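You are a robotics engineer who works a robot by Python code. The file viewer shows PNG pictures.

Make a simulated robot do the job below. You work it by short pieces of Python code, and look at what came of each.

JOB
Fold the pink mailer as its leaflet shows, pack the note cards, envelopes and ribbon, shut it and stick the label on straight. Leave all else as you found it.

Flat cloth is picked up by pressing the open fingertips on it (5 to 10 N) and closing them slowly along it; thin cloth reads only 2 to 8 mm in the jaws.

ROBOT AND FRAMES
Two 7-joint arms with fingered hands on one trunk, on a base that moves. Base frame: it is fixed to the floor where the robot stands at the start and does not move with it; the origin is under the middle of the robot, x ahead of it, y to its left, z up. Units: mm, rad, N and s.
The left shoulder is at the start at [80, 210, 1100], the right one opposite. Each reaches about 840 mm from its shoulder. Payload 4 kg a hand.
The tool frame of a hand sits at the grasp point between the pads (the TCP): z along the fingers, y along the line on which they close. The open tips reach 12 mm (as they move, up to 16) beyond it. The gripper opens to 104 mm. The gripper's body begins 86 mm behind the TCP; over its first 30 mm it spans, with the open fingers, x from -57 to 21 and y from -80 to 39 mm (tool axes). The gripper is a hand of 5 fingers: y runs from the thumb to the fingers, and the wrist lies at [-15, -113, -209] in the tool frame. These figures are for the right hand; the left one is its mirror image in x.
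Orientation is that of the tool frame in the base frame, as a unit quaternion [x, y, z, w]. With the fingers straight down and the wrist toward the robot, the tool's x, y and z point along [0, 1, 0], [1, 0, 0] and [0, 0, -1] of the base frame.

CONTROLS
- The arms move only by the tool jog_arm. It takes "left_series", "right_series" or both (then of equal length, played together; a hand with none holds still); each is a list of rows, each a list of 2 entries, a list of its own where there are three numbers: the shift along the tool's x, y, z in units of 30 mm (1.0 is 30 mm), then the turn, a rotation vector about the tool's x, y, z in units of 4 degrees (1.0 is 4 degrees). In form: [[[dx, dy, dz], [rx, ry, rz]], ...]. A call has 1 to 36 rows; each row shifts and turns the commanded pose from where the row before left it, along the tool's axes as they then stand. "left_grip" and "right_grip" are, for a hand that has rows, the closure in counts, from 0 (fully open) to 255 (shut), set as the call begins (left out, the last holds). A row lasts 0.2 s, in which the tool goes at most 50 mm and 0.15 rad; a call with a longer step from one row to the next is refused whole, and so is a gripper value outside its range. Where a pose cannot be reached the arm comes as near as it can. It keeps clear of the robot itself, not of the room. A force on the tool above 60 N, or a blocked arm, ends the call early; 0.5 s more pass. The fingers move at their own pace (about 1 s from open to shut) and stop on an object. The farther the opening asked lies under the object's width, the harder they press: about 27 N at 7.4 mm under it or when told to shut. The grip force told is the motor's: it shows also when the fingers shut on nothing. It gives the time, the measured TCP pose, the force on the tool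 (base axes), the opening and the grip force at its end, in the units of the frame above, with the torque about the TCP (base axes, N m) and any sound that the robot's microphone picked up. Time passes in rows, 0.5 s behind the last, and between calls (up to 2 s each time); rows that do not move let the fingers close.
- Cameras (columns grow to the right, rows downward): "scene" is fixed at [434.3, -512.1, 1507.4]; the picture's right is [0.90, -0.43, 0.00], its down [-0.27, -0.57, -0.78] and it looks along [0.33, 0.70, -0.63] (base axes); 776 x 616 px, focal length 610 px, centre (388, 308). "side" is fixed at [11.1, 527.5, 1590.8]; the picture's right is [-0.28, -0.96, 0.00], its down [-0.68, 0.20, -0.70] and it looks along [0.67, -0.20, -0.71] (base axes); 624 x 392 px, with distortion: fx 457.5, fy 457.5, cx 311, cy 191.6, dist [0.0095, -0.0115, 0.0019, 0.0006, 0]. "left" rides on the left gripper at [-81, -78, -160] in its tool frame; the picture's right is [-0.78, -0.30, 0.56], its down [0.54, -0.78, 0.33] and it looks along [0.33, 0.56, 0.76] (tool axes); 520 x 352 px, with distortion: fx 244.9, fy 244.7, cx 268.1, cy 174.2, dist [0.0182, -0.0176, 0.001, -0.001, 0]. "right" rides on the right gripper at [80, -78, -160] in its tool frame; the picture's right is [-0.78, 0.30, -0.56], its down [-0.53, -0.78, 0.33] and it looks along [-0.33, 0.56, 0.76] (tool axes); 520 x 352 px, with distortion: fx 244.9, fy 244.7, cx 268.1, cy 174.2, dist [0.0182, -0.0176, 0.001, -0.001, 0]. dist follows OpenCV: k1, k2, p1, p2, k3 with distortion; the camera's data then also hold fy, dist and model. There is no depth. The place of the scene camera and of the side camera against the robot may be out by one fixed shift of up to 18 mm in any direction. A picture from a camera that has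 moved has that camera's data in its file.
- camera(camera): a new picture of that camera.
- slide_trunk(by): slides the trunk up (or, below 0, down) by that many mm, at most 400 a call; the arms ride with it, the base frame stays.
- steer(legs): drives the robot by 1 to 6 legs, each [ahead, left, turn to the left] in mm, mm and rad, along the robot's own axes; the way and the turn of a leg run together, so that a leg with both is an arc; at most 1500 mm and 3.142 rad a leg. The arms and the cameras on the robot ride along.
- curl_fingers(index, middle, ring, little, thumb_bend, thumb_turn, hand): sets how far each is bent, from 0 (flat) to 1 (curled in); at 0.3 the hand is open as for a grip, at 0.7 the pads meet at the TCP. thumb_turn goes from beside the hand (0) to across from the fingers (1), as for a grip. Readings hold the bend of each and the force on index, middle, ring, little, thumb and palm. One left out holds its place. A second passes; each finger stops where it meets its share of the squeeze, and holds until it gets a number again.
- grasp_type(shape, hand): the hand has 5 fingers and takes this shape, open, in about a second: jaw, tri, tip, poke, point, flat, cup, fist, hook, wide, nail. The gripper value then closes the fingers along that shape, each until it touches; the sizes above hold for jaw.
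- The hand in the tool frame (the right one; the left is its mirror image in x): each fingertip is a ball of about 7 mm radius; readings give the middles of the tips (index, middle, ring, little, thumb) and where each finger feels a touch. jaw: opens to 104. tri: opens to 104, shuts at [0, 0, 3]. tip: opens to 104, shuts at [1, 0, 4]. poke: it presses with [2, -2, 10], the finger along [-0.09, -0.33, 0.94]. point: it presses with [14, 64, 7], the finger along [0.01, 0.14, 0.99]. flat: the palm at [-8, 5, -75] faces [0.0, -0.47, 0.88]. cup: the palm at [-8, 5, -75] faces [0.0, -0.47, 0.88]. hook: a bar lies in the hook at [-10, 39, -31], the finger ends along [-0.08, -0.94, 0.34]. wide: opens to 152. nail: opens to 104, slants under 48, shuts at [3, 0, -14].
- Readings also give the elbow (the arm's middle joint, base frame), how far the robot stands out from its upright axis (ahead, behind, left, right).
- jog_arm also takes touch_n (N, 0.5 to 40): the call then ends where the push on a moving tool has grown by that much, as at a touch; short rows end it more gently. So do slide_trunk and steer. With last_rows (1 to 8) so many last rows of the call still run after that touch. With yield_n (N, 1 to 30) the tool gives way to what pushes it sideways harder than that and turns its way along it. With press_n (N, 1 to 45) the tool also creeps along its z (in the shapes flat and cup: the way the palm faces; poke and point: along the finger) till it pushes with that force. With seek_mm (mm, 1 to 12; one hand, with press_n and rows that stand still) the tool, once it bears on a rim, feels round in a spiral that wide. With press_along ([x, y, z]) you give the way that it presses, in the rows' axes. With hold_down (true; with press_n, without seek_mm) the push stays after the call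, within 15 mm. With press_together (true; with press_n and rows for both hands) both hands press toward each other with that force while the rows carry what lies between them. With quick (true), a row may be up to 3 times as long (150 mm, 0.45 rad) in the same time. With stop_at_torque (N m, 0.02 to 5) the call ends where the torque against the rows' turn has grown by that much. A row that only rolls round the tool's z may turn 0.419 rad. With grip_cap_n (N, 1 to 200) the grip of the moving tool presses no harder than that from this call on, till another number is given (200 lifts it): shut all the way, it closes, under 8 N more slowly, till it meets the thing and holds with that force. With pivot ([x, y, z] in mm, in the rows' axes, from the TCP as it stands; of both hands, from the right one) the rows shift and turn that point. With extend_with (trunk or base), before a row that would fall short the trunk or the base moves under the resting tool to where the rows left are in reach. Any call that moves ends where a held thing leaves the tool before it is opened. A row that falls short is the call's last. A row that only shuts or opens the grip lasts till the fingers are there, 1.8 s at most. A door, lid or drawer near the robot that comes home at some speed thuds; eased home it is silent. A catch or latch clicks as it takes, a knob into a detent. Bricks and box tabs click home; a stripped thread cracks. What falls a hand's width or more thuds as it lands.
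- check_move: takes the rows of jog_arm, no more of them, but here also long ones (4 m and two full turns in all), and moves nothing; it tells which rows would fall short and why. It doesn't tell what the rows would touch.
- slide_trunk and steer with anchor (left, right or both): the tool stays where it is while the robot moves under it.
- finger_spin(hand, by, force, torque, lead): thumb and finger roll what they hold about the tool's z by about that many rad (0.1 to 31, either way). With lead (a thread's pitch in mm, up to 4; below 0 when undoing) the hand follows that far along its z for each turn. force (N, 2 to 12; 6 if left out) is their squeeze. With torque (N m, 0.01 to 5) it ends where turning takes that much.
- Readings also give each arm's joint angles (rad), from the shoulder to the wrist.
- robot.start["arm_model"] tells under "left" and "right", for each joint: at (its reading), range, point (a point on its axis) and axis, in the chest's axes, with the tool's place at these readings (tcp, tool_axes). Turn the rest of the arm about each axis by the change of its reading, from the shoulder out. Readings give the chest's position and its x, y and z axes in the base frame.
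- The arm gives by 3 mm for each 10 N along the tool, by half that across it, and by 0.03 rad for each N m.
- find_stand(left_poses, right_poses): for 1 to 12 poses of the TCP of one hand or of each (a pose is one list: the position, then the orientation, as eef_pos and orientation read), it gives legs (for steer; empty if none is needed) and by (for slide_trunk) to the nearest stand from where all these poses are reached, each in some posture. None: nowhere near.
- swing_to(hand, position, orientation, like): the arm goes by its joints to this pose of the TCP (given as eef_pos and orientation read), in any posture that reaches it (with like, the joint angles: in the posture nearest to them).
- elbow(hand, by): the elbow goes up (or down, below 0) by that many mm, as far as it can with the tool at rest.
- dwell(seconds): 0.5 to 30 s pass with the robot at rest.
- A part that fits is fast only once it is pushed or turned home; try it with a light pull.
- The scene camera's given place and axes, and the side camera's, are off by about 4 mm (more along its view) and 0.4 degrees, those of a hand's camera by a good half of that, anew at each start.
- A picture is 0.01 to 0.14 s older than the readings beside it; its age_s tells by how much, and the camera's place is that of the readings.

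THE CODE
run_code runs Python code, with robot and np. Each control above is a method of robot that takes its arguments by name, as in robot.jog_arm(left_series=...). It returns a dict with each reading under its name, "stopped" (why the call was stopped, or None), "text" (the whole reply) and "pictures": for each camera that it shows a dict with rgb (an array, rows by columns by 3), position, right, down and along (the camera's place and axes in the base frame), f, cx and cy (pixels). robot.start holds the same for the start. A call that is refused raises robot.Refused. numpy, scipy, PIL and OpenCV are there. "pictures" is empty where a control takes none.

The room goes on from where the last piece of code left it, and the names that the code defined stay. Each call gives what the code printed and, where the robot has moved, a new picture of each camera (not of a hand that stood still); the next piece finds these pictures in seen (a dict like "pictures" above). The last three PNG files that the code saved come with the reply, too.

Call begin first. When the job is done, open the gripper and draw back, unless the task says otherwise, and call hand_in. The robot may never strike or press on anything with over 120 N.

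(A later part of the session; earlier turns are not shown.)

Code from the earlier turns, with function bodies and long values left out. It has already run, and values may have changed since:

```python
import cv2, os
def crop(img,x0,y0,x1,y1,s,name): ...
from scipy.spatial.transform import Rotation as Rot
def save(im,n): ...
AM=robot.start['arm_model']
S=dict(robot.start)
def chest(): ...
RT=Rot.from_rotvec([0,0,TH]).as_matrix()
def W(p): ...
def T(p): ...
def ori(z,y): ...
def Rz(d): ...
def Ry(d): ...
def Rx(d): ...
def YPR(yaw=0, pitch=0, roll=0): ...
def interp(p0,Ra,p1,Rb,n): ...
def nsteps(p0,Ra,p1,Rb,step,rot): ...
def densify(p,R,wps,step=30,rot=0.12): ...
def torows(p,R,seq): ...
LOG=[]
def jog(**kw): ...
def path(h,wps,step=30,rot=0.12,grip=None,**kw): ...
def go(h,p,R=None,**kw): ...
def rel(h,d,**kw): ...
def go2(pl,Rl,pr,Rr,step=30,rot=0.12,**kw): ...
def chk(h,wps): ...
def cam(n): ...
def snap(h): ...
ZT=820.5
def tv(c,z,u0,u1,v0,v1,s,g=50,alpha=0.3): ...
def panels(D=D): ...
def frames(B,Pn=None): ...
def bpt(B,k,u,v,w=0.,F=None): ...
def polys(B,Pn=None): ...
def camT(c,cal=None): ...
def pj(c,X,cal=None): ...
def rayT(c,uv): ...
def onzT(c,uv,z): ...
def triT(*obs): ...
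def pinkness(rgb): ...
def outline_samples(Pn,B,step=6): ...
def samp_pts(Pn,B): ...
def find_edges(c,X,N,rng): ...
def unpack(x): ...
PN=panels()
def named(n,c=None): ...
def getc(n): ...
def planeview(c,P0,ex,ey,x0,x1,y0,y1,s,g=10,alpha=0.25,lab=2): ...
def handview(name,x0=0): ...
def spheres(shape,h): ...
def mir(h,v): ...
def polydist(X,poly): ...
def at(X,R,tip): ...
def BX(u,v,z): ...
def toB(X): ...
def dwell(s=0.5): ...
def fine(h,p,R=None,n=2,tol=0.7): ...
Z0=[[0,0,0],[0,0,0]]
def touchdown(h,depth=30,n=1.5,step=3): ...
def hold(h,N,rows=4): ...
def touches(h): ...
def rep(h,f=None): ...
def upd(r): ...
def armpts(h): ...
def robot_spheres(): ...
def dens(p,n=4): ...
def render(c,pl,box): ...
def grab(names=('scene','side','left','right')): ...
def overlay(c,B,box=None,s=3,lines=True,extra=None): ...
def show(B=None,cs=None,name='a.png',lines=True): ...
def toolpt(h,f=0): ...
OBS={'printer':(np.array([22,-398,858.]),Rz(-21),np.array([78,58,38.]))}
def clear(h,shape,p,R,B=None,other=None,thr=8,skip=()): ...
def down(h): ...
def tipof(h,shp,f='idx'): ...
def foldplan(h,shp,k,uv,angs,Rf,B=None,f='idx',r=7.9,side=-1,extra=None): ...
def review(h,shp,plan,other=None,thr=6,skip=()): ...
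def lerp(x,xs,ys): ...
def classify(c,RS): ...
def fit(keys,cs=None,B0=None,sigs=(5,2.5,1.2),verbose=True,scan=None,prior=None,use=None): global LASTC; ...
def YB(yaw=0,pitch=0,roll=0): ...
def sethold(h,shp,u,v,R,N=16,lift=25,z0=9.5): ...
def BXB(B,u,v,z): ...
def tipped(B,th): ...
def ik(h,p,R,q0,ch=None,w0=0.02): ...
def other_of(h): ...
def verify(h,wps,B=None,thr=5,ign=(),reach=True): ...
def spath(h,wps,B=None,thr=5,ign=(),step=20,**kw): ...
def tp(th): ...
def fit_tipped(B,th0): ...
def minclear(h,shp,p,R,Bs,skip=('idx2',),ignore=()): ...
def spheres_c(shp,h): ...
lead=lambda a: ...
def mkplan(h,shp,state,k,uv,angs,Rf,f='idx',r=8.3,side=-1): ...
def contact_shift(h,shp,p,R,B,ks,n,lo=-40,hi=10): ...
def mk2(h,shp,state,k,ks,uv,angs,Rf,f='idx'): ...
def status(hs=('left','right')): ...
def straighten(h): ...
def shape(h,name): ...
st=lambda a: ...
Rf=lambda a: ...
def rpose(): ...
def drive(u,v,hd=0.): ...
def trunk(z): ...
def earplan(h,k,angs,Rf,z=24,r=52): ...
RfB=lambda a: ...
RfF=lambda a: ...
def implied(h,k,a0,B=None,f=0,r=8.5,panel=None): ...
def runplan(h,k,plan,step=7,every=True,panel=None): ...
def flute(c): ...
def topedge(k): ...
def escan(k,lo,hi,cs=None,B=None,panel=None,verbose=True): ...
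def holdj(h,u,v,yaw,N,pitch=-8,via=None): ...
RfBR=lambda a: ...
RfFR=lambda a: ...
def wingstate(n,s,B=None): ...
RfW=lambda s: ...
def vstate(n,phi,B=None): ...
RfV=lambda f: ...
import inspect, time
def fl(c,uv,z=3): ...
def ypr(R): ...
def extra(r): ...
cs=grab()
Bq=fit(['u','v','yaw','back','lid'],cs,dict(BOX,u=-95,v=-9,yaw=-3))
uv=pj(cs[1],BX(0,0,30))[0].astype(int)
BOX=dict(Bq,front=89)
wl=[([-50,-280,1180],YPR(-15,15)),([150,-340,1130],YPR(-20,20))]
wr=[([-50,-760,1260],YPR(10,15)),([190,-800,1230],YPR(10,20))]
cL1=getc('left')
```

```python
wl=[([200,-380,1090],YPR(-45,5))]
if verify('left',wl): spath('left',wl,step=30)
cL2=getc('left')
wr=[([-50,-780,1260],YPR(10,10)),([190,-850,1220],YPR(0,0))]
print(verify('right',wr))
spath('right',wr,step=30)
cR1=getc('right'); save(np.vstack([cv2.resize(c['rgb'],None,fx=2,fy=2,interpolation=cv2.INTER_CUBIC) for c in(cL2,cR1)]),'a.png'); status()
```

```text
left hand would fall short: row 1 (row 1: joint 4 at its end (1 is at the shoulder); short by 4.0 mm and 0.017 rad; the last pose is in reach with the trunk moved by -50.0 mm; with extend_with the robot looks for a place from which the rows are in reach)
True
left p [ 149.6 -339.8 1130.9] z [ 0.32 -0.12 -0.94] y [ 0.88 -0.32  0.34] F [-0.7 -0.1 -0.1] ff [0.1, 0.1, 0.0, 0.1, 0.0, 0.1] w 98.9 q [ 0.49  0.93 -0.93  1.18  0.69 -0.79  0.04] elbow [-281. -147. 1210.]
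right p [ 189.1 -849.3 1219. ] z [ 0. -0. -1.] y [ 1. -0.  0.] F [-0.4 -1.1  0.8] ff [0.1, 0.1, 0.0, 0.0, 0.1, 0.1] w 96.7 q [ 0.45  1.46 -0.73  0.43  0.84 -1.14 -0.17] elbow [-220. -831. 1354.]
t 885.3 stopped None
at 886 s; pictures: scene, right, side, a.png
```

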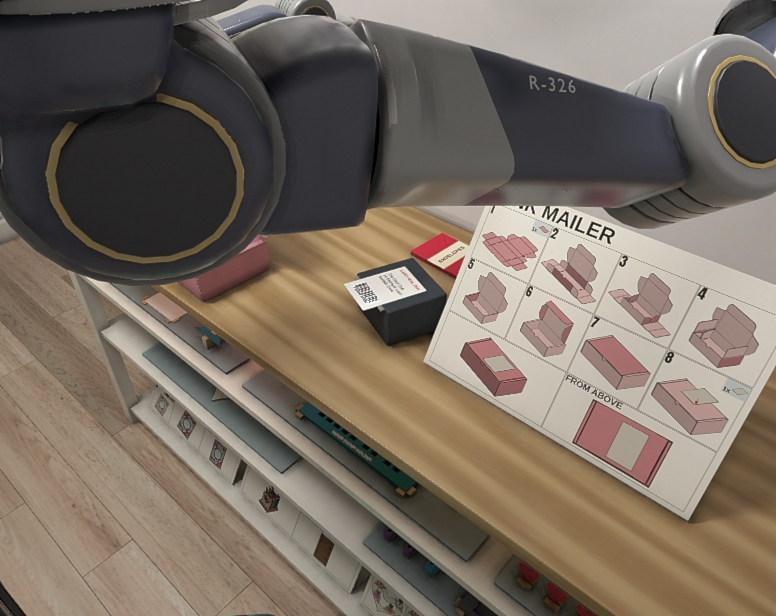

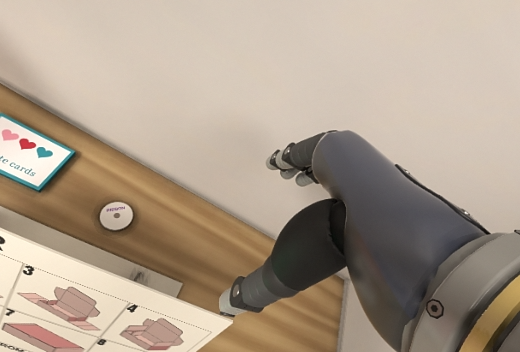

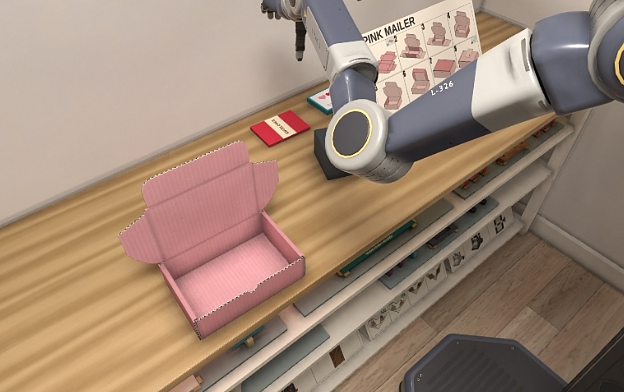

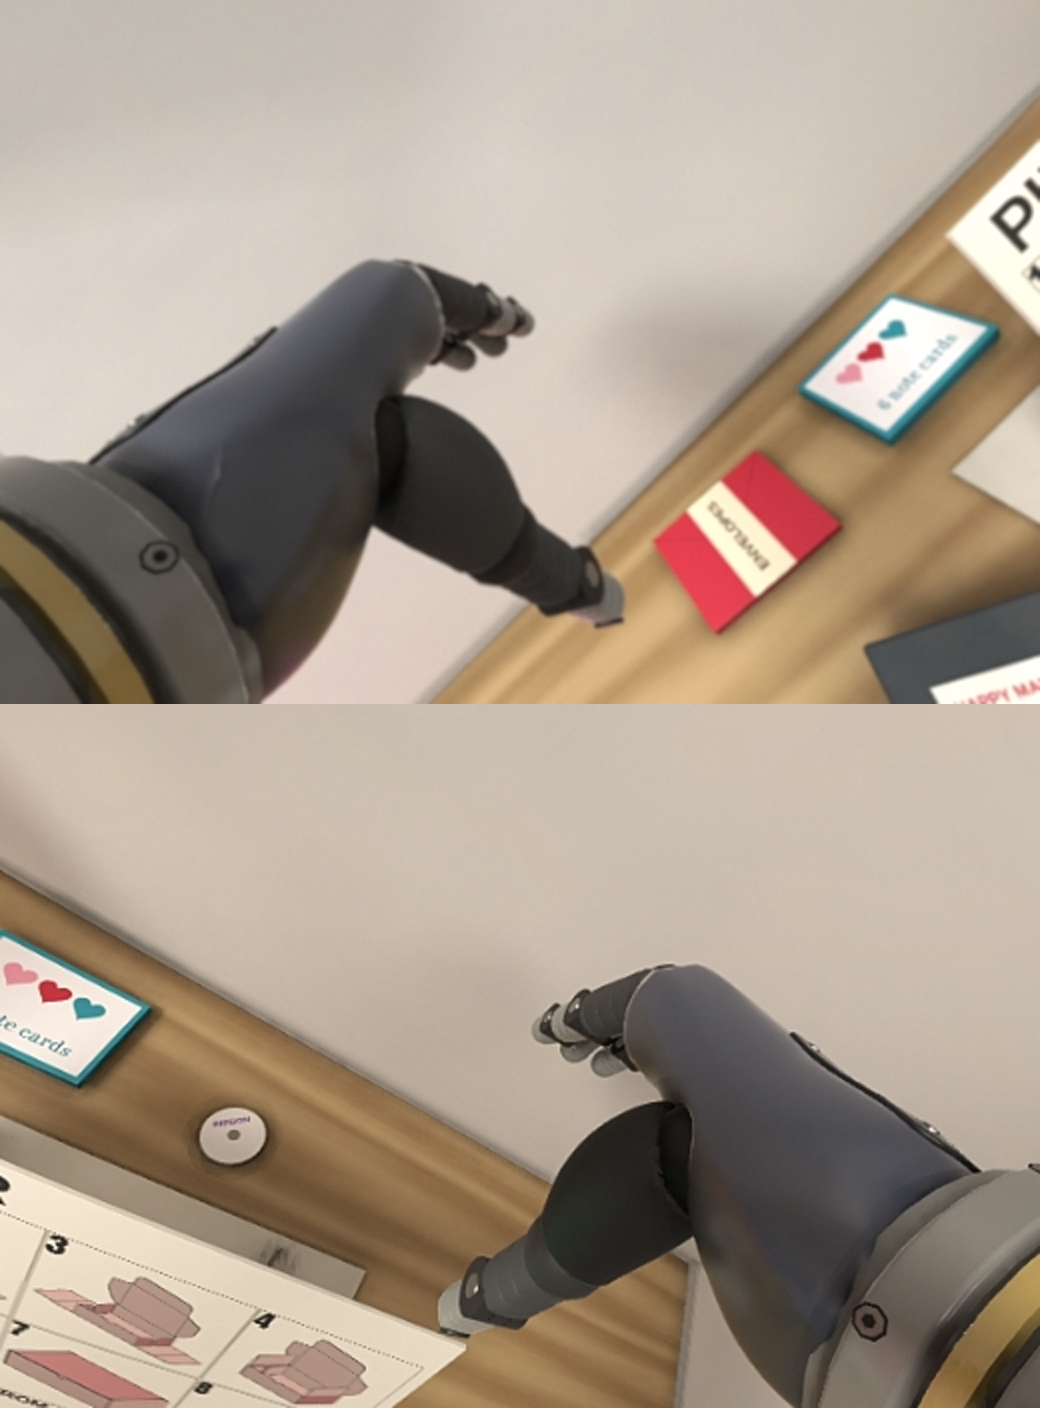

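```python
spath('left',[([50,-200,1130],YPR(-20,15))],step=30)
views=[cR1]
for p_,R_ in(([190,-730,1190],YPR(0,0)),([200,-640,1180],YPR(20,0))):
    if verify('right',[(p_,R_)]): path('right',[(p_,R_)],step=25); dwell(0.5); views.append(getc('right'))
cS=getc('side')
ims=[planeview(c,np.array([0,0,ZT+12]),[0,-1,0],[-1,0,0],250,980,-350,-120,1.9,g=20,lab=2,alpha=0.2) for c in views+[cL1]]
save(np.vstack(ims),'a.png')
save(np.vstack([cv2.resize(c['rgb'],None,fx=2,fy=2,interpolation=cv2.INTER_CUBIC) for c in views[1:]]),'b.png')
```

```text
at 899 s; pictures: scene, right, left, side, a.png, b.png
```

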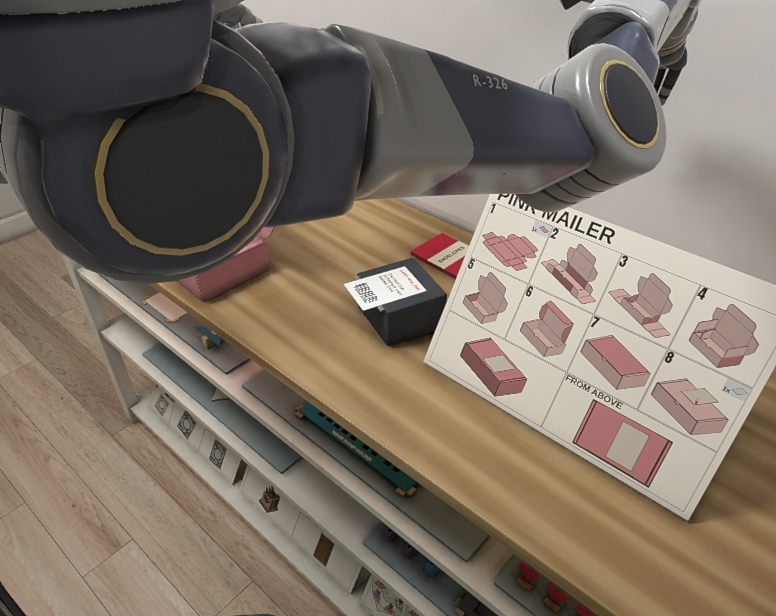

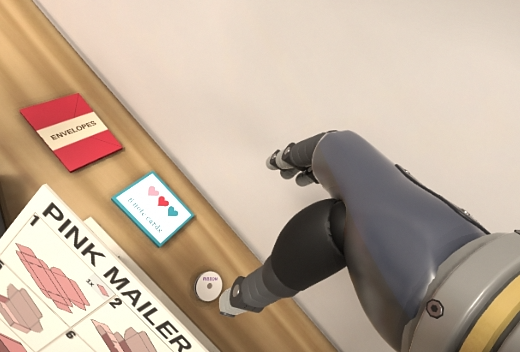

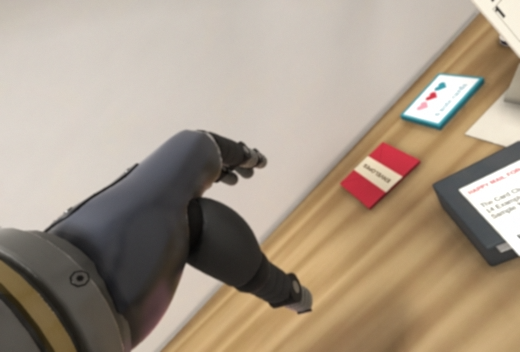

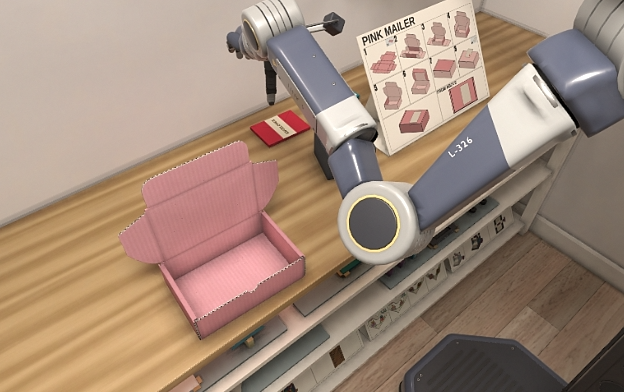

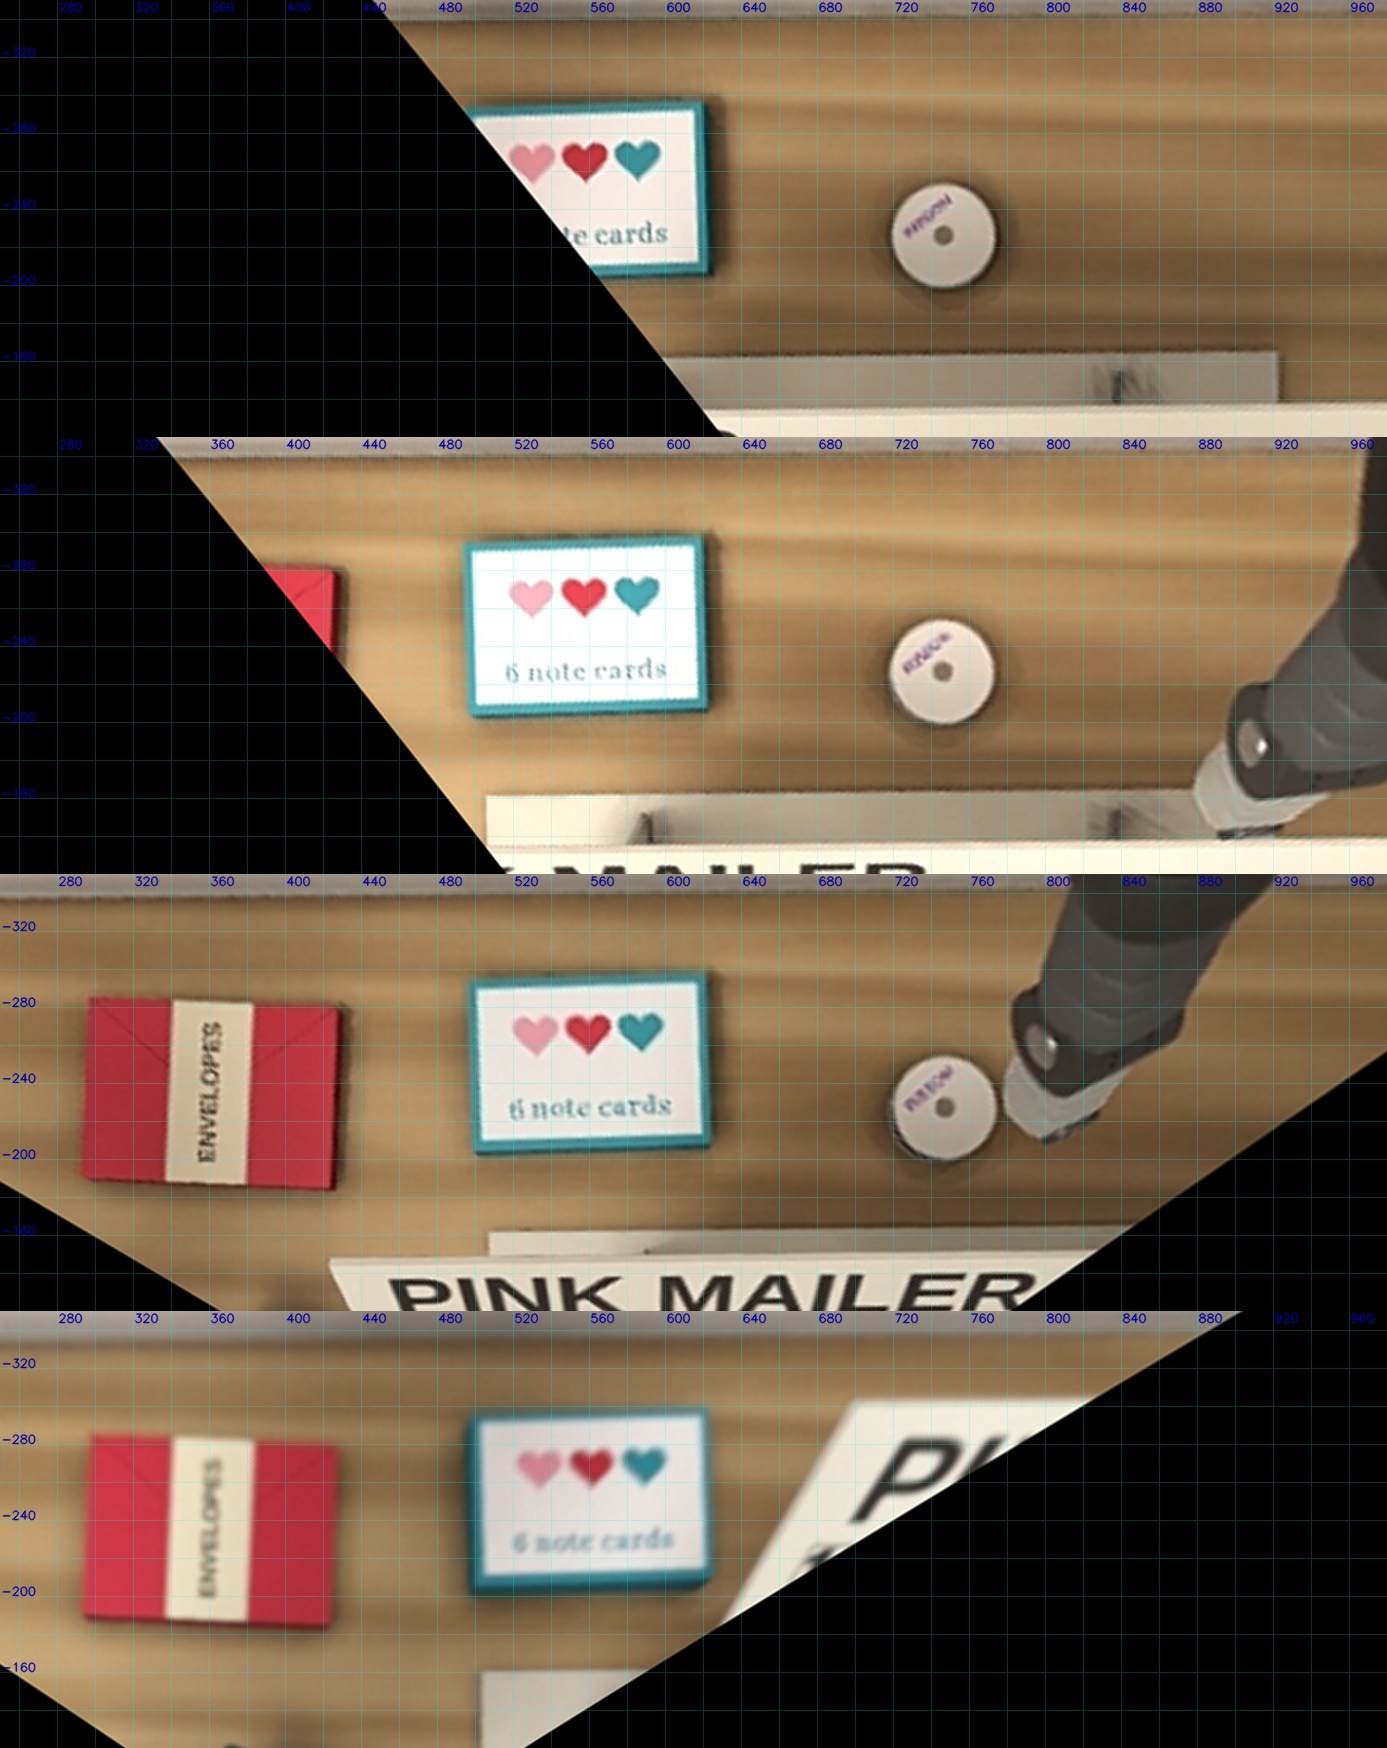

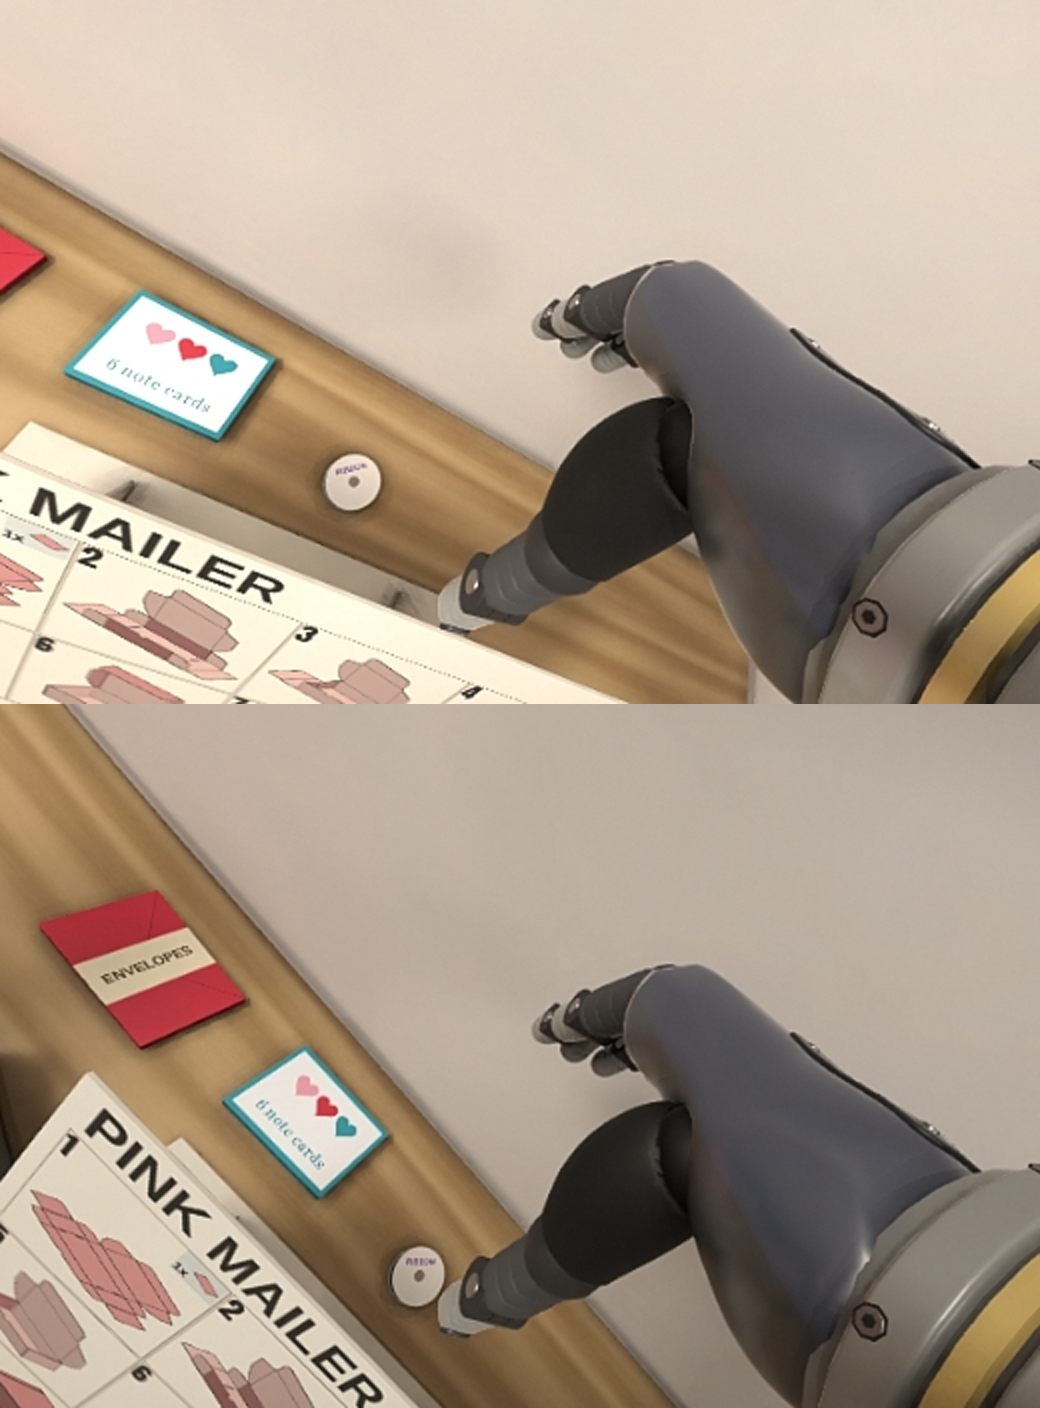

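```python
spath('right',[([100,-700,1250],YPR(10,5)),([-250,-720,1220],YPR(10,10))],step=30)
spath('left',[([-250,-250,1200],YPR(-10,10))],step=30)
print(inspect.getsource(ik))
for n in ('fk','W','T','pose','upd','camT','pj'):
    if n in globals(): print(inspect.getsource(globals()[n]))
import pprint; pprint.pprint(robot.start['arm_model']['left'],width=200)
print(S['stands out'],S['chest position'],S['trunk travel left (down, up)'])
```

```text
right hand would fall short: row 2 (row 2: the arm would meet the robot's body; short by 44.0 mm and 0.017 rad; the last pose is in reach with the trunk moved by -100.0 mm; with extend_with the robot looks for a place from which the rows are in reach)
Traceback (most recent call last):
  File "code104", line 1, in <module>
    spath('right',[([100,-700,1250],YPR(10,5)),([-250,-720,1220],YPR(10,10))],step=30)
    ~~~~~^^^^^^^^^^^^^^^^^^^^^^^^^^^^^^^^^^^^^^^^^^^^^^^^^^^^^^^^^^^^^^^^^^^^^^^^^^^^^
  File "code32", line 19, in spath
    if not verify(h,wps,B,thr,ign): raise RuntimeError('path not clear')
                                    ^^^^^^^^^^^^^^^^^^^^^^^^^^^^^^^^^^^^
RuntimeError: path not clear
at 902 s; pictures: scene, side
```

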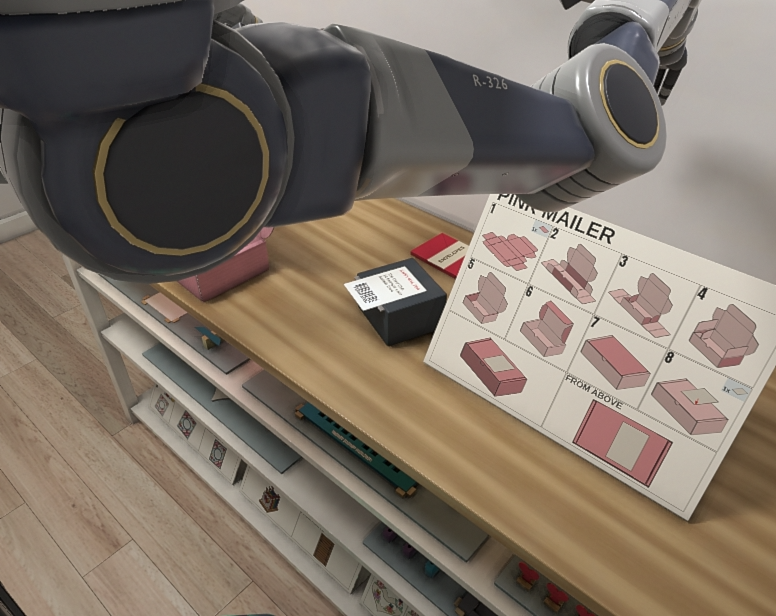

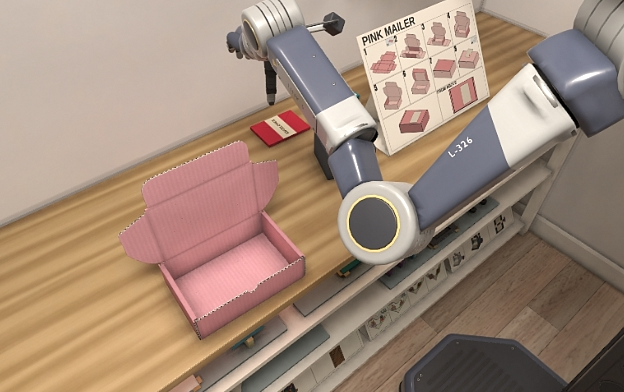

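```python
spath('right',[([100,-700,1250],YPR(10,5)),([-150,-720,1220],YPR(10,10))],step=30)
spath('left',[([-150,-250,1200],YPR(-10,10))],step=30)
import pprint; pprint.pprint(robot.start['arm_model']['left'],width=200)
print(S['stands out'],S['chest position'],S['trunk travel left (down, up)']); status()
```

```text
{'at': [1.47411, 0.92345, -0.46234, 1.90066, 1.09729, -2.01236, -0.23579],
 'axis': [[-0.0017, -0.0019, 1.0], [0.9953, -0.0966, 0.0015], [-0.0781, -0.7951, 0.6014], [0.8655, -0.3535, -0.355], [-0.4429, -0.2087, -0.872], [0.1863, -0.9727, 0.1382], [-0.6036, -0.0023, 0.7973]],
 'point': [[78.0, 207.7, 70.6], [78.1, 207.9, 0.6], [85.2, 279.4, -53.5], [91.7, 436.5, -194.1], [129.5, 438.3, -103.7], [219.8, 480.9, 74.2], [262.1, 481.1, 18.4]],
 'range': [[-1.8675, 1.8675], [-1.15192, 2.16421], [-2.56563, 2.56563], [0.03491, 2.56563], [-2.86234, 2.86234], [-2.00713, 2.00713], [-3.00197, 3.00197]],
 'slides': [False, False, False, False, False, False, False],
 'tcp': [333.8, 466.5, -134.8],
 'tool_axes': [[0.0, 1.0, 0.0029], [1.0, 0.0, 0.0022], [0.0022, 0.0029, -1.0]]}
[485.0, 270.0, 439.0, 448.0] [290.1, -100.9, 1400.8] [-775.0, 65.0]
left p [-153.  -253.  1199.3] z [ 0.17 -0.03 -0.99] y [ 0.97 -0.17  0.17] F [-0.6  0.4 -0.2] ff [0.1, 0.0, 0.1, 0.0, 0.1, 0.0] w 98.9 q [ 1.27  0.6  -1.08  2.35  0.67 -1.65  0.2 ] elbow [-452. -113. 1146.]
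right p [-148.7 -719.7 1220.3] z [ 0.17  0.03 -0.99] y [0.97 0.17 0.17] F [-0.3  0.1 -0.4] ff [0.1, 0.0, 0.1, 0.0, 0.0, 0.1] w 96.7 q [ 1.17  0.66 -0.9   2.34  0.75 -1.74  0.21] elbow [-428. -861. 1157.]
t 910.9 stopped None
at 911 s; pictures: scene, right, left, side
```

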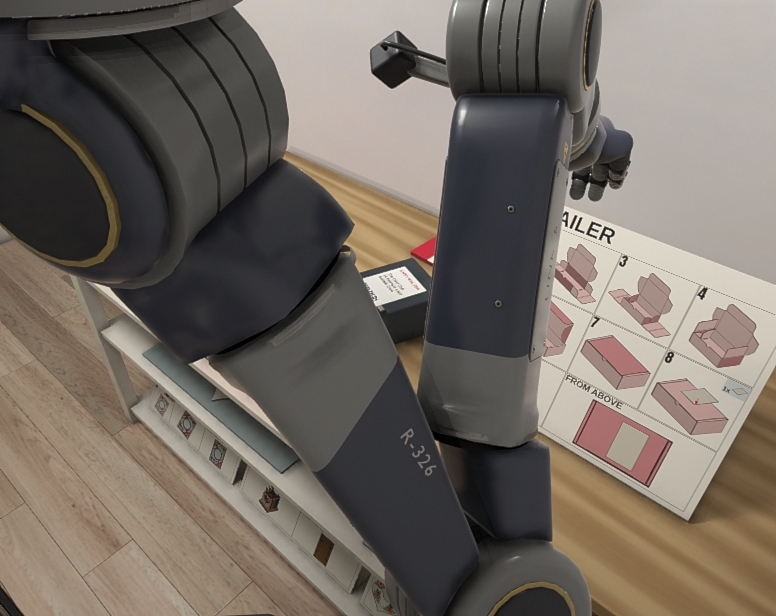

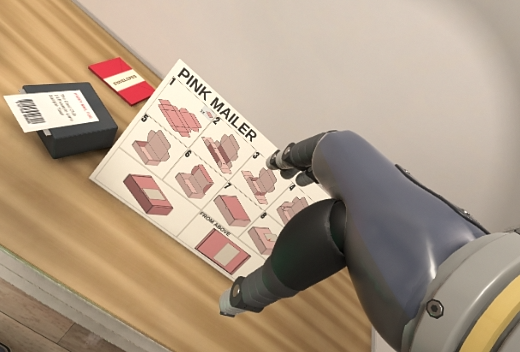

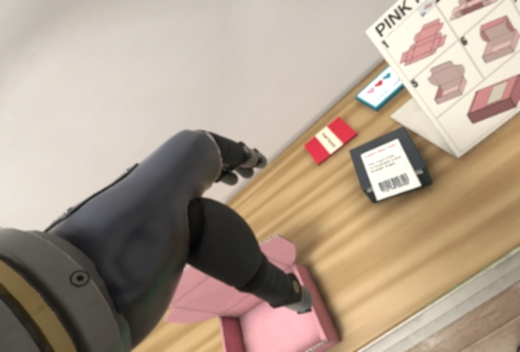

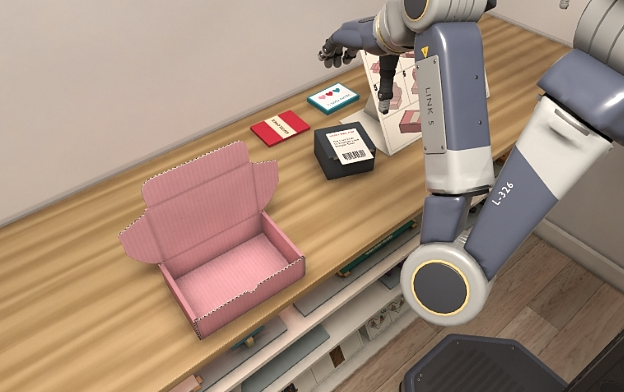

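```python
cS=getc('side'); cLn=getc('left'); cRn=getc('right')
print('leaflet TL',triT((views[2],(45.5,184)),(cL1,(473.4,117)),(cS,(357.5,37))))
crop(cS['rgb'],240,70,400,160,7,'a.png')
def zoom(c,X,w,s):
    uv=pj(c,np.array(X,float))[0]; M=np.float32([[s,0,-(uv[0]-w)*s],[0,s,-(uv[1]-w)*s]]); return cv2.warpAffine(c['rgb'],M,(int(2*w*s),int(2*w*s)),flags=cv2.INTER_CUBIC)
def ncc_height(cen,hw,cams,zs):
    out=[]
    for z in zs:
        ims=[cv2.cvtColor(planeview(c,np.array([cen[0],cen[1],ZT+z]),[0,-1,0],[-1,0,0],-hw[1],hw[1],-hw[0],hw[0],1,g=0),cv2.COLOR_RGB2GRAY).astype(np.float32) for c in cams]
        ims=[cv2.GaussianBlur(i,(0,0),1.5) for i in ims]; ims=[(i-i.mean())/i.std() for i in ims]
        out.append(np.mean([(a*b).mean() for i,a in enumerate(ims) for b in ims[i+1:]]))
    return zs[int(np.argmax(out))],round(max(out),3)
zs=np.arange(0,40,0.5)
print('env',ncc_height((235,-360),(40,55),[views[2],cL1,cS],zs),ncc_height((235,-360),(40,55),[views[2],cL1],zs),ncc_height((235,-360),(40,55),[views[2],cS],zs),ncc_height((235,-360),(40,55),[cRn,cS],zs))
print('cards',ncc_height((251,-559),(36,52),[views[2],views[1],cL1,cS],zs),ncc_height((251,-559),(36,52),[views[1],cS],zs),ncc_height((251,-559),(36,52),[views[2],views[1]],zs))
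print('rib',ncc_height((226,-746),(25,25),views,zs))
save(np.hstack([zoom(views[2],[226,-746,ZT+15],25,8),zoom(cL1,[251,-559,ZT+15],60,3.3333334),zoom(cL1,[235,-360,ZT+10],60,3.3333334)]),'b.png')
```

```text
leaflet TL (array([ 122.98, -507.52, 1082.56]), array([1.1, 1.5, 2.6]))
env (np.float64(9.0), np.float32(0.973)) (np.float64(12.5), np.float32(0.974)) (np.float64(9.0), np.float32(0.986)) (np.float64(10.5), np.float32(0.991))
cards (np.float64(15.0), np.float32(0.942)) (np.float64(15.0), np.float32(0.98)) (np.float64(29.5), np.float32(0.986))
rib (np.float64(14.0), np.float32(0.96))
at 914 s; pictures: a.png, b.png
```

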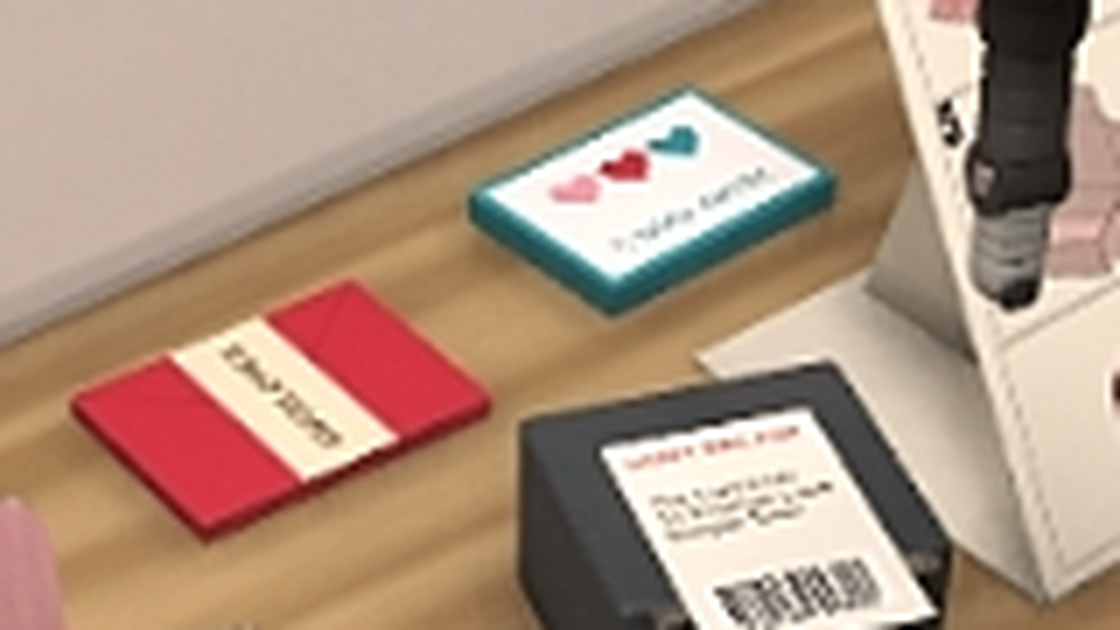

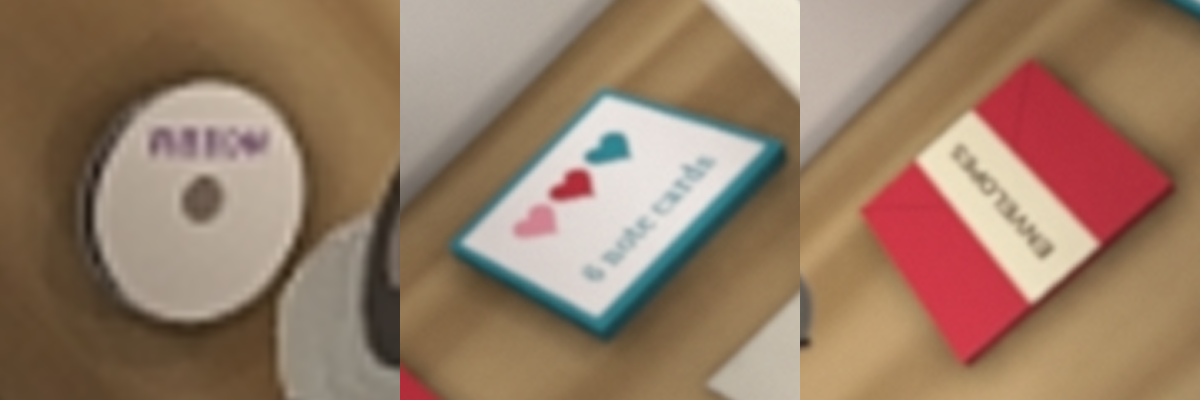

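```python
def joints(h,q,ch=None):
    M=AM[h]; c,Rc=ch or chest(); R=np.eye(3); t=np.zeros(3); pts=[]
    for i in range(7):
        p0=np.array(M['point'][i]); pts.append(R@p0+t)
        Ri=Rot.from_rotvec(np.array(M['axis'][i])*(q[i]-M['at'][i])).as_matrix()
        t=t+R@(p0-Ri@p0); R=R@Ri
    return np.array([T(c+Rc@p) for p in pts])
print(joints('left',S['left_joint angles']).round(), T(S['left_elbow']).round())
def mkch(u,v,hd,z): return (W([u,v,0])*[1,1,0]+[0,0,z], RT@Rz(hd))
print(mkch(*rpose()[0],rpose()[1],1400.8),chest())
# obstacles
a=np.arctan2(123+26,1083-820.5); Rl_=Ry(np.degrees(a)); cl=np.array([(123-26)/2,-716,(1083+820.5)/2])
OBS['leaflet']=(cl+Rl_@[1,0,0],Rl_,np.array([4,211,152.]))
OBS['stand']=(np.array([70,-716,ZT+2.]),np.eye(3),np.array([97,211,4.]))
for i,v in enumerate((-590,-838)): OBS['fin%d'%i]=(np.array([85,v,ZT+90.]),np.eye(3),np.array([72,4,90.]))
def armclear(h,q,ch=None,B=None):
    J=joints(h,q,ch); sp=[]
    for a_,b_,r in((J[1],J[3],55),(J[3],J[5],48)):
        for t in np.linspace(0,1,14): sp.append((*(a_+(b_-a_)*t),r))
    sp+=[(*J[3],64),(*J[5],58)]; A=np.array(sp); out={}
    for k,(c,Ro,hs) in OBS.items():
        d=np.linalg.norm(np.maximum(np.abs((A[:,:3]-c)@Ro)-hs,0),axis=1)-A[:,3]; out[k]=round(float(d.min()),1)
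    out['wall']=round(float((335-A[:,0]-A[:,3]).min()),1)
    out['table']=round(float(np.where(A[:,0]>-196-A[:,3],A[:,2]-A[:,3]-ZT,1e3).min()),1)
    if B is not None:
        F=frames(B); out['box']=round(float(min((polydist((A[:,:3]-F[k][1])@F[k][0],np.array(PN[k][3],float))-A[:,3]).min() for k in PN)),1)
    return out,J
targets={'cards':([251,-559,ZT+10],-88),'env':([235,-360,ZT+10],-92),'rib':([226,-746,ZT+12],-90)}
for nm,(p_,yw) in targets.items():
    R_=YPR(yw,0); print(nm,clear('left','jaw',np.array(p_),R_,None,None,thr=30))
    res=[]
    for hd in(-90,-70):
      for dv in(0,100,200,300):
        for z in(1100,1200,1300):
            ch=mkch(-505,p_[1]+113+dv,hd,z)
            for q0 in([1.2,1.3,-1.0,0.9,1.0,-1.5,-0.5],[1.2,1.6,-1.6,0.9,1.6,-1.5,0.5]):
                q,ep,er,mg=ik('left',np.array(p_),R_,q0,ch)
                if ep<1.5 and er<0.01:
                    o,J=armclear('left',q,ch,BOX); k=min(o,key=lambda k:o[k] if k!='wall' else 1e3); res.append((o[k],k,hd,dv,z,round(mg,2),q.round(2).tolist(),J[3].round().tolist()))
    for r_ in sorted(res,reverse=True)[:6]: print('  ',r_)
```

```text
[[-481. -274. 1471.]
 [-481. -274. 1401.]
 [-467. -225. 1327.]
 [-451. -115. 1148.]
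 [-413. -153. 1230.]
 [-298. -213. 1387.]
 [-248. -222. 1339.]] [-452. -113. 1146.]
(array([ 286.5, -103.1, 1400.8]), array([[ 0.92, -0.38,  0.  ],
       [ 0.38,  0.92,  0.  ],
       [ 0.  ,  0.  ,  1.  ]])) (array([ 290.1, -100.9, 1400.8]), array([[ 0.92, -0.38,  0.  ],
       [ 0.38,  0.92,  0.  ],
       [-0.  ,  0.  ,  1.  ]]))
cards {'table': ('idx2', -0.5), 'wall': ('wrist', 13.0)}
   (66.2, 'leaflet', -70, 100, 1200, 0.41, [1.26, 1.18, -1.13, 0.44, 1.65, -1.19, -1.34], [-9.0, -321.0, 1080.0])
   (64.1, 'box', -70, 200, 1100, 0.33, [1.04, 1.39, -1.14, 0.37, 1.69, -1.23, -1.13], [9.0, -283.0, 1038.0])
   (63.3, 'leaflet', -70, 200, 1200, 0.0, [0.89, 1.29, -1.06, 0.03, 1.71, -1.12, -1.41], [-7.0, -325.0, 1108.0])
   (61.6, 'leaflet', -70, 200, 1200, 0.0, [0.89, 1.28, -0.68, 0.03, 1.33, -1.12, -1.41], [-11.0, -330.0, 1101.0])
   (60.9, 'printer', -70, 200, 1100, 0.33, [1.01, 1.33, -0.8, 0.37, 1.35, -1.3, -1.14], [2.0, -296.0, 1017.0])
   (60.5, 'printer', -70, 100, 1100, 0.53, [1.34, 1.31, -1.14, 0.64, 1.65, -1.32, -1.14], [1.0, -297.0, 1017.0])
env {'table': ('idx2', -0.5), 'wall': ('wrist', 21.1)}
   (93.9, 'printer', -90, 0, 1200, 0.27, [1.6, 1.11, 0.58, 0.41, 0.1, -1.65, -1.86], [-35.0, -330.0, 1054.0])
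   (87.2, 'box', -90, 0, 1200, 0.0, [1.87, 1.41, -2.27, 0.39, 2.86, -1.26, -1.82], [-16.0, -223.0, 1166.0])
   (76.5, 'box', -70, 0, 1300, 0.08, [1.26, 1.07, -0.64, 0.11, 1.3, -1.25, -1.83], [-28.0, -227.0, 1144.0])
   (73.7, 'box', -70, 0, 1300, 0.08, [1.28, 1.09, -1.06, 0.11, 1.7, -1.23, -1.83], [-23.0, -217.0, 1153.0])
   (23.7, 'box', -90, 100, 1200, 0.36, [1.5, 1.05, 0.11, 0.47, 0.55, -1.54, -1.62], [-47.0, -244.0, 1036.0])
   (7.7, 'box', -90, 100, 1200, 0.31, [1.56, 1.05, -0.12, 0.47, 0.75, -1.51, -1.58], [-46.0, -226.0, 1036.0])
rib {'table': ('idx2', 1.5), 'leaflet': ('cam', 23.3), 'fin0': ('cam', 39.0)}
   (-40.9, 'leaflet', -70, 0, 1300, 0.31, [1.33, 0.96, -0.57, 0.34, 1.16, -1.28, -1.7], [-48.0, -599.0, 1116.0])
   (-40.9, 'leaflet', -90, 100, 1300, 0.06, [1.57, 1.09, -0.94, 0.09, 1.6, -1.19, -1.77], [-36.0, -595.0, 1153.0])
   (-41.1, 'leaflet', -90, 0, 1300, 0.0, [1.73, 1.11, -0.97, 0.03, 1.62, -1.29, -1.94], [-39.0, -653.0, 1159.0])
   (-41.4, 'leaflet', -70, 0, 1300, 0.31, [1.39, 1.02, -1.04, 0.34, 1.59, -1.2, -1.68], [-39.0, -576.0, 1135.0])
   (-42.5, 'leaflet', -70, 100, 1300, 0.18, [1.14, 1.06, -1.07, 0.21, 1.69, -1.09, -1.6], [-25.0, -539.0, 1147.0])
   (-42.9, 'leaflet', -70, 100, 1300, 0.18, [1.11, 1.03, -0.67, 0.21, 1.31, -1.13, -1.61], [-33.0, -551.0, 1134.0])
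at 914 s; pictures: none, as the robot has not moved
```

```python
def handclear(h,shp,p,R,B=None):
    A,nm=spheres(shp,h); X=p+A[:,:3]@R.T; r=A[:,3]; out={}
    for k,(c,Ro,hs) in OBS.items():
        d=np.linalg.norm(np.maximum(np.abs((X-c)@Ro)-hs,0),axis=1)-r; out[k]=round(float(d.min()),1)
    out['wall']=round(float((335-X[:,0]-r).min()),1)
    m=np.array([n not in('idx2','thb2') for n in nm]); d=X[:,2]-r-ZT
    out['table']=round(float(d[m].min()),1); out['tiptable']=round(float(d[~m].min()),1)
    return out
p_=np.array([226,-746,ZT+11.])
cands=[]
for h in('left','right'):
    for yw in range(-180,181,15):
        for rl in range(-50,51,10):
            R_=YPR(yw,0,rl); o=handclear(h,'tip',p_,R_)
            m=min(v for k,v in o.items() if k not in('table','tiptable','stand'))
            if m>15 and o['table']>3 and o['stand']>8:
                w=p_+R_@mir(h,[-15,-113,-209]); cands.append((h,yw,rl,m,o['table'],w.round()))
print(len(cands))
res=[]
t0=time.time()
for h,yw,rl,m,tb,w in cands:
    if w[1]<-640: continue
    R_=YPR(yw,0,rl); sg=1 if h=='left' else -1; best=None
    for hd in((-90,-65) if h=='left' else (45,70)):
        for sv in(-420,-320):
            for z in(1100,1250):
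                off=Rz(hd)@[78,sg*208,0]; ch=mkch(-505,sv-off[1],hd,z)
                if np.linalg.norm(w-[-505+off[0],sv,z])>598: continue
                for q0 in([1.2,1.3,-1.0,0.7,1.4,-1.2,-1.0],):
                    q,ep,er,mg=ik(h,p_,R_,q0,ch)
                    if ep<1.5 and er<0.01:
                        o,J=armclear(h,q,ch); k=min(o,key=o.get); r_=(min(o[k],m),k,h,yw,rl,tb,hd,sv,z,round(mg,2),q.round(2).tolist(),J[3].round().tolist())
                        if best is None or r_>best: best=r_
    if best: res.append(best)
    if time.time()-t0>100: print('timeout');break
for r_ in sorted(res,reverse=True)[:25]: print(r_)
```

```text
10
(-13.1, 'leaflet', 'left', -45, -40, 9.2, -65, -420, 1100, 0.54, [1.08, 1.15, -0.79, 0.58, 1.54, -1.17, -0.27], [-16.0, -421.0, 965.0])
(-27.6, 'leaflet', 'right', -45, -40, 10.8, 70, -320, 1100, 0.25, [1.62, 1.22, 0.35, 0.39, -1.14, -1.11, 0.21], [-23.0, -421.0, 979.0])
(-39.6, 'leaflet', 'left', -60, -20, 14.7, -65, -420, 1100, 0.54, [1.03, 1.25, -0.94, 0.58, 1.47, -1.19, -0.47], [-2.0, -433.0, 996.0])
(-45.5, 'leaflet', 'left', -90, 0, 14.7, -90, -420, 1100, 0.34, [1.33, 1.33, -0.79, 0.38, 1.34, -1.3, -1.13], [-14.0, -475.0, 1016.0])
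(-45.8, 'leaflet', 'left', -75, -10, 14.9, -65, -420, 1100, 0.47, [0.98, 1.31, -0.97, 0.5, 1.49, -1.24, -0.77], [2.0, -449.0, 1012.0])
at 914 s; pictures: none, as the robot has not moved
```

```python
for h,yw,rl in(('left',-145,45),('left',-130,35),('left',-120,25),('right',-35,-45),('right',-50,-35),('right',-45,-45),('left',-40,-45)):
    R_=YPR(yw,0,rl); print(h,yw,rl,handclear(h,'tip',p_,R_),(p_+R_@mir(h,[-15,-113,-209])).round(),(p_+R_@mir(h,[84,-85,-169])).round())
def search(cands,shp,tmax=150,hds={'left':(-90,-65),'right':(45,70)},svs=(-520,-420,-320),zs=(1100,1250),ru=-505):
    res=[]; t0=time.time()
    for h,key,p_,R_,m in cands:
        w=p_+R_@mir(h,[-15,-113,-209]); sg=1 if h=='left' else -1; best=None
        for hd in hds[h]:
            for sv in svs:
                for z in zs:
                    off=Rz(hd)@[78,sg*208,0]; ch=mkch(ru,sv-off[1],hd,z)
                    if np.linalg.norm(w-[ru+off[0],sv,z])>596: continue
                    q,ep,er,mg=ik(h,p_,R_,[1.2,1.3,-1.0,0.7,1.4,-1.2,-1.0],ch)
                    if ep<1.5 and er<0.01:
                        o,J=armclear(h,q,ch); k=min(o,key=o.get); r_=(min(o[k],m),o[k],k,h,key,hd,sv,z,round(mg,2),q.round(2).tolist(),J[3].round().tolist(),w.round().tolist())
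                        if best is None or r_>best: best=r_
        if best: res.append(best)
        if time.time()-t0>tmax: print('timeout');break
    return sorted(res,reverse=True)
cands=[]
X=np.array([226,-746,ZT+23.])
for h in('left',):
    for yw in(-100,-90,-80,-70,-60,-50):
        for pt in(-50,-30,-10,0,10):
            for rl in(0,-15,15):
                R_=YPR(yw,pt,rl); pp=at(X,R_,tipof(h,'long')); o=handclear(h,'long',pp,R_)
                m=min(v for k,v in o.items() if k not in('tiptable','stand'))
                if m>10: cands.append((h,(yw,pt,rl),pp,R_,m))
print(len(cands))
for r_ in search(cands,'long')[:14]: print(r_)
```

```text
left -145 45 {'printer': 109.7, 'leaflet': 81.9, 'stand': 5.1, 'fin0': 22.4, 'fin1': 50.6, 'wall': 35.1, 'table': 10.1, 'tiptable': 1.1} [ 240. -569.  990.] [ 193. -551.  892.]
left -130 35 {'printer': 97.7, 'leaflet': 50.7, 'stand': 14.5, 'fin0': -16.3, 'fin1': 46.1, 'wall': 58.8, 'table': 11.6, 'tiptable': 0.9} [ 216. -590. 1011.] [ 154. -574.  922.]
left -120 25 {'printer': 118.0, 'leaflet': 44.2, 'stand': 22.4, 'fin0': -23.6, 'fin1': 47.5, 'wall': 57.2, 'table': 12.8, 'tiptable': 0.7} [ 218. -611. 1027.] [ 141. -599.  949.]
right -35 -45 {'printer': 129.1, 'leaflet': 58.5, 'stand': 2.7, 'fin0': -2.3, 'fin1': 106.3, 'wall': 41.0, 'table': 10.1, 'tiptable': 1.1} [ 212. -569.  990.] [ 259. -551.  892.]
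right -50 -35 {'printer': 167.2, 'leaflet': 68.5, 'stand': 12.7, 'fin0': 19.5, 'fin1': 91.5, 'wall': 8.2, 'table': 11.6, 'tiptable': 0.9} [ 236. -590. 1011.] [ 298. -574.  922.]
right -45 -45 {'printer': 152.9, 'leaflet': 85.4, 'stand': 8.9, 'fin0': 27.7, 'fin1': 103.7, 'wall': 14.1, 'table': 10.1, 'tiptable': 1.1} [ 243. -569.  990.] [ 292. -559.  892.]
left -40 -45 {'printer': 136.0, 'leaflet': 69.4, 'stand': 5.4, 'fin0': 30.8, 'fin1': 116.1, 'wall': 21.7, 'table': 3.7, 'tiptable': 1.5} [ 241. -552.  969.] [ 200. -645. 1010.]
3
(10.7, 19.0, 'leaflet', 'left', (-50, -50, 0), -65, -520, 1250, 0.25, [0.9, 1.34, -1.53, 0.28, 1.39, -1.58, -0.34], [5.0, -568.0, 1182.0], [250.0, -733.0, 1123.0])
(10.3, 14.1, 'leaflet', 'left', (-100, 0, 15), -65, -320, 1100, 0.46, [0.95, 1.29, -0.96, 0.5, 1.45, -1.15, -1.36], [0.0, -356.0, 1008.0], [241.0, -535.0, 1028.0])
(-8.2, -8.2, 'leaflet', 'left', (-70, -30, -15), -65, -520, 1250, 0.4, [1.16, 1.24, -1.34, 0.44, 1.47, -1.43, -0.71], [-2.0, -494.0, 1150.0], [262.0, -630.0, 1096.0])
at 914 s; pictures: none, as the robot has not moved
```

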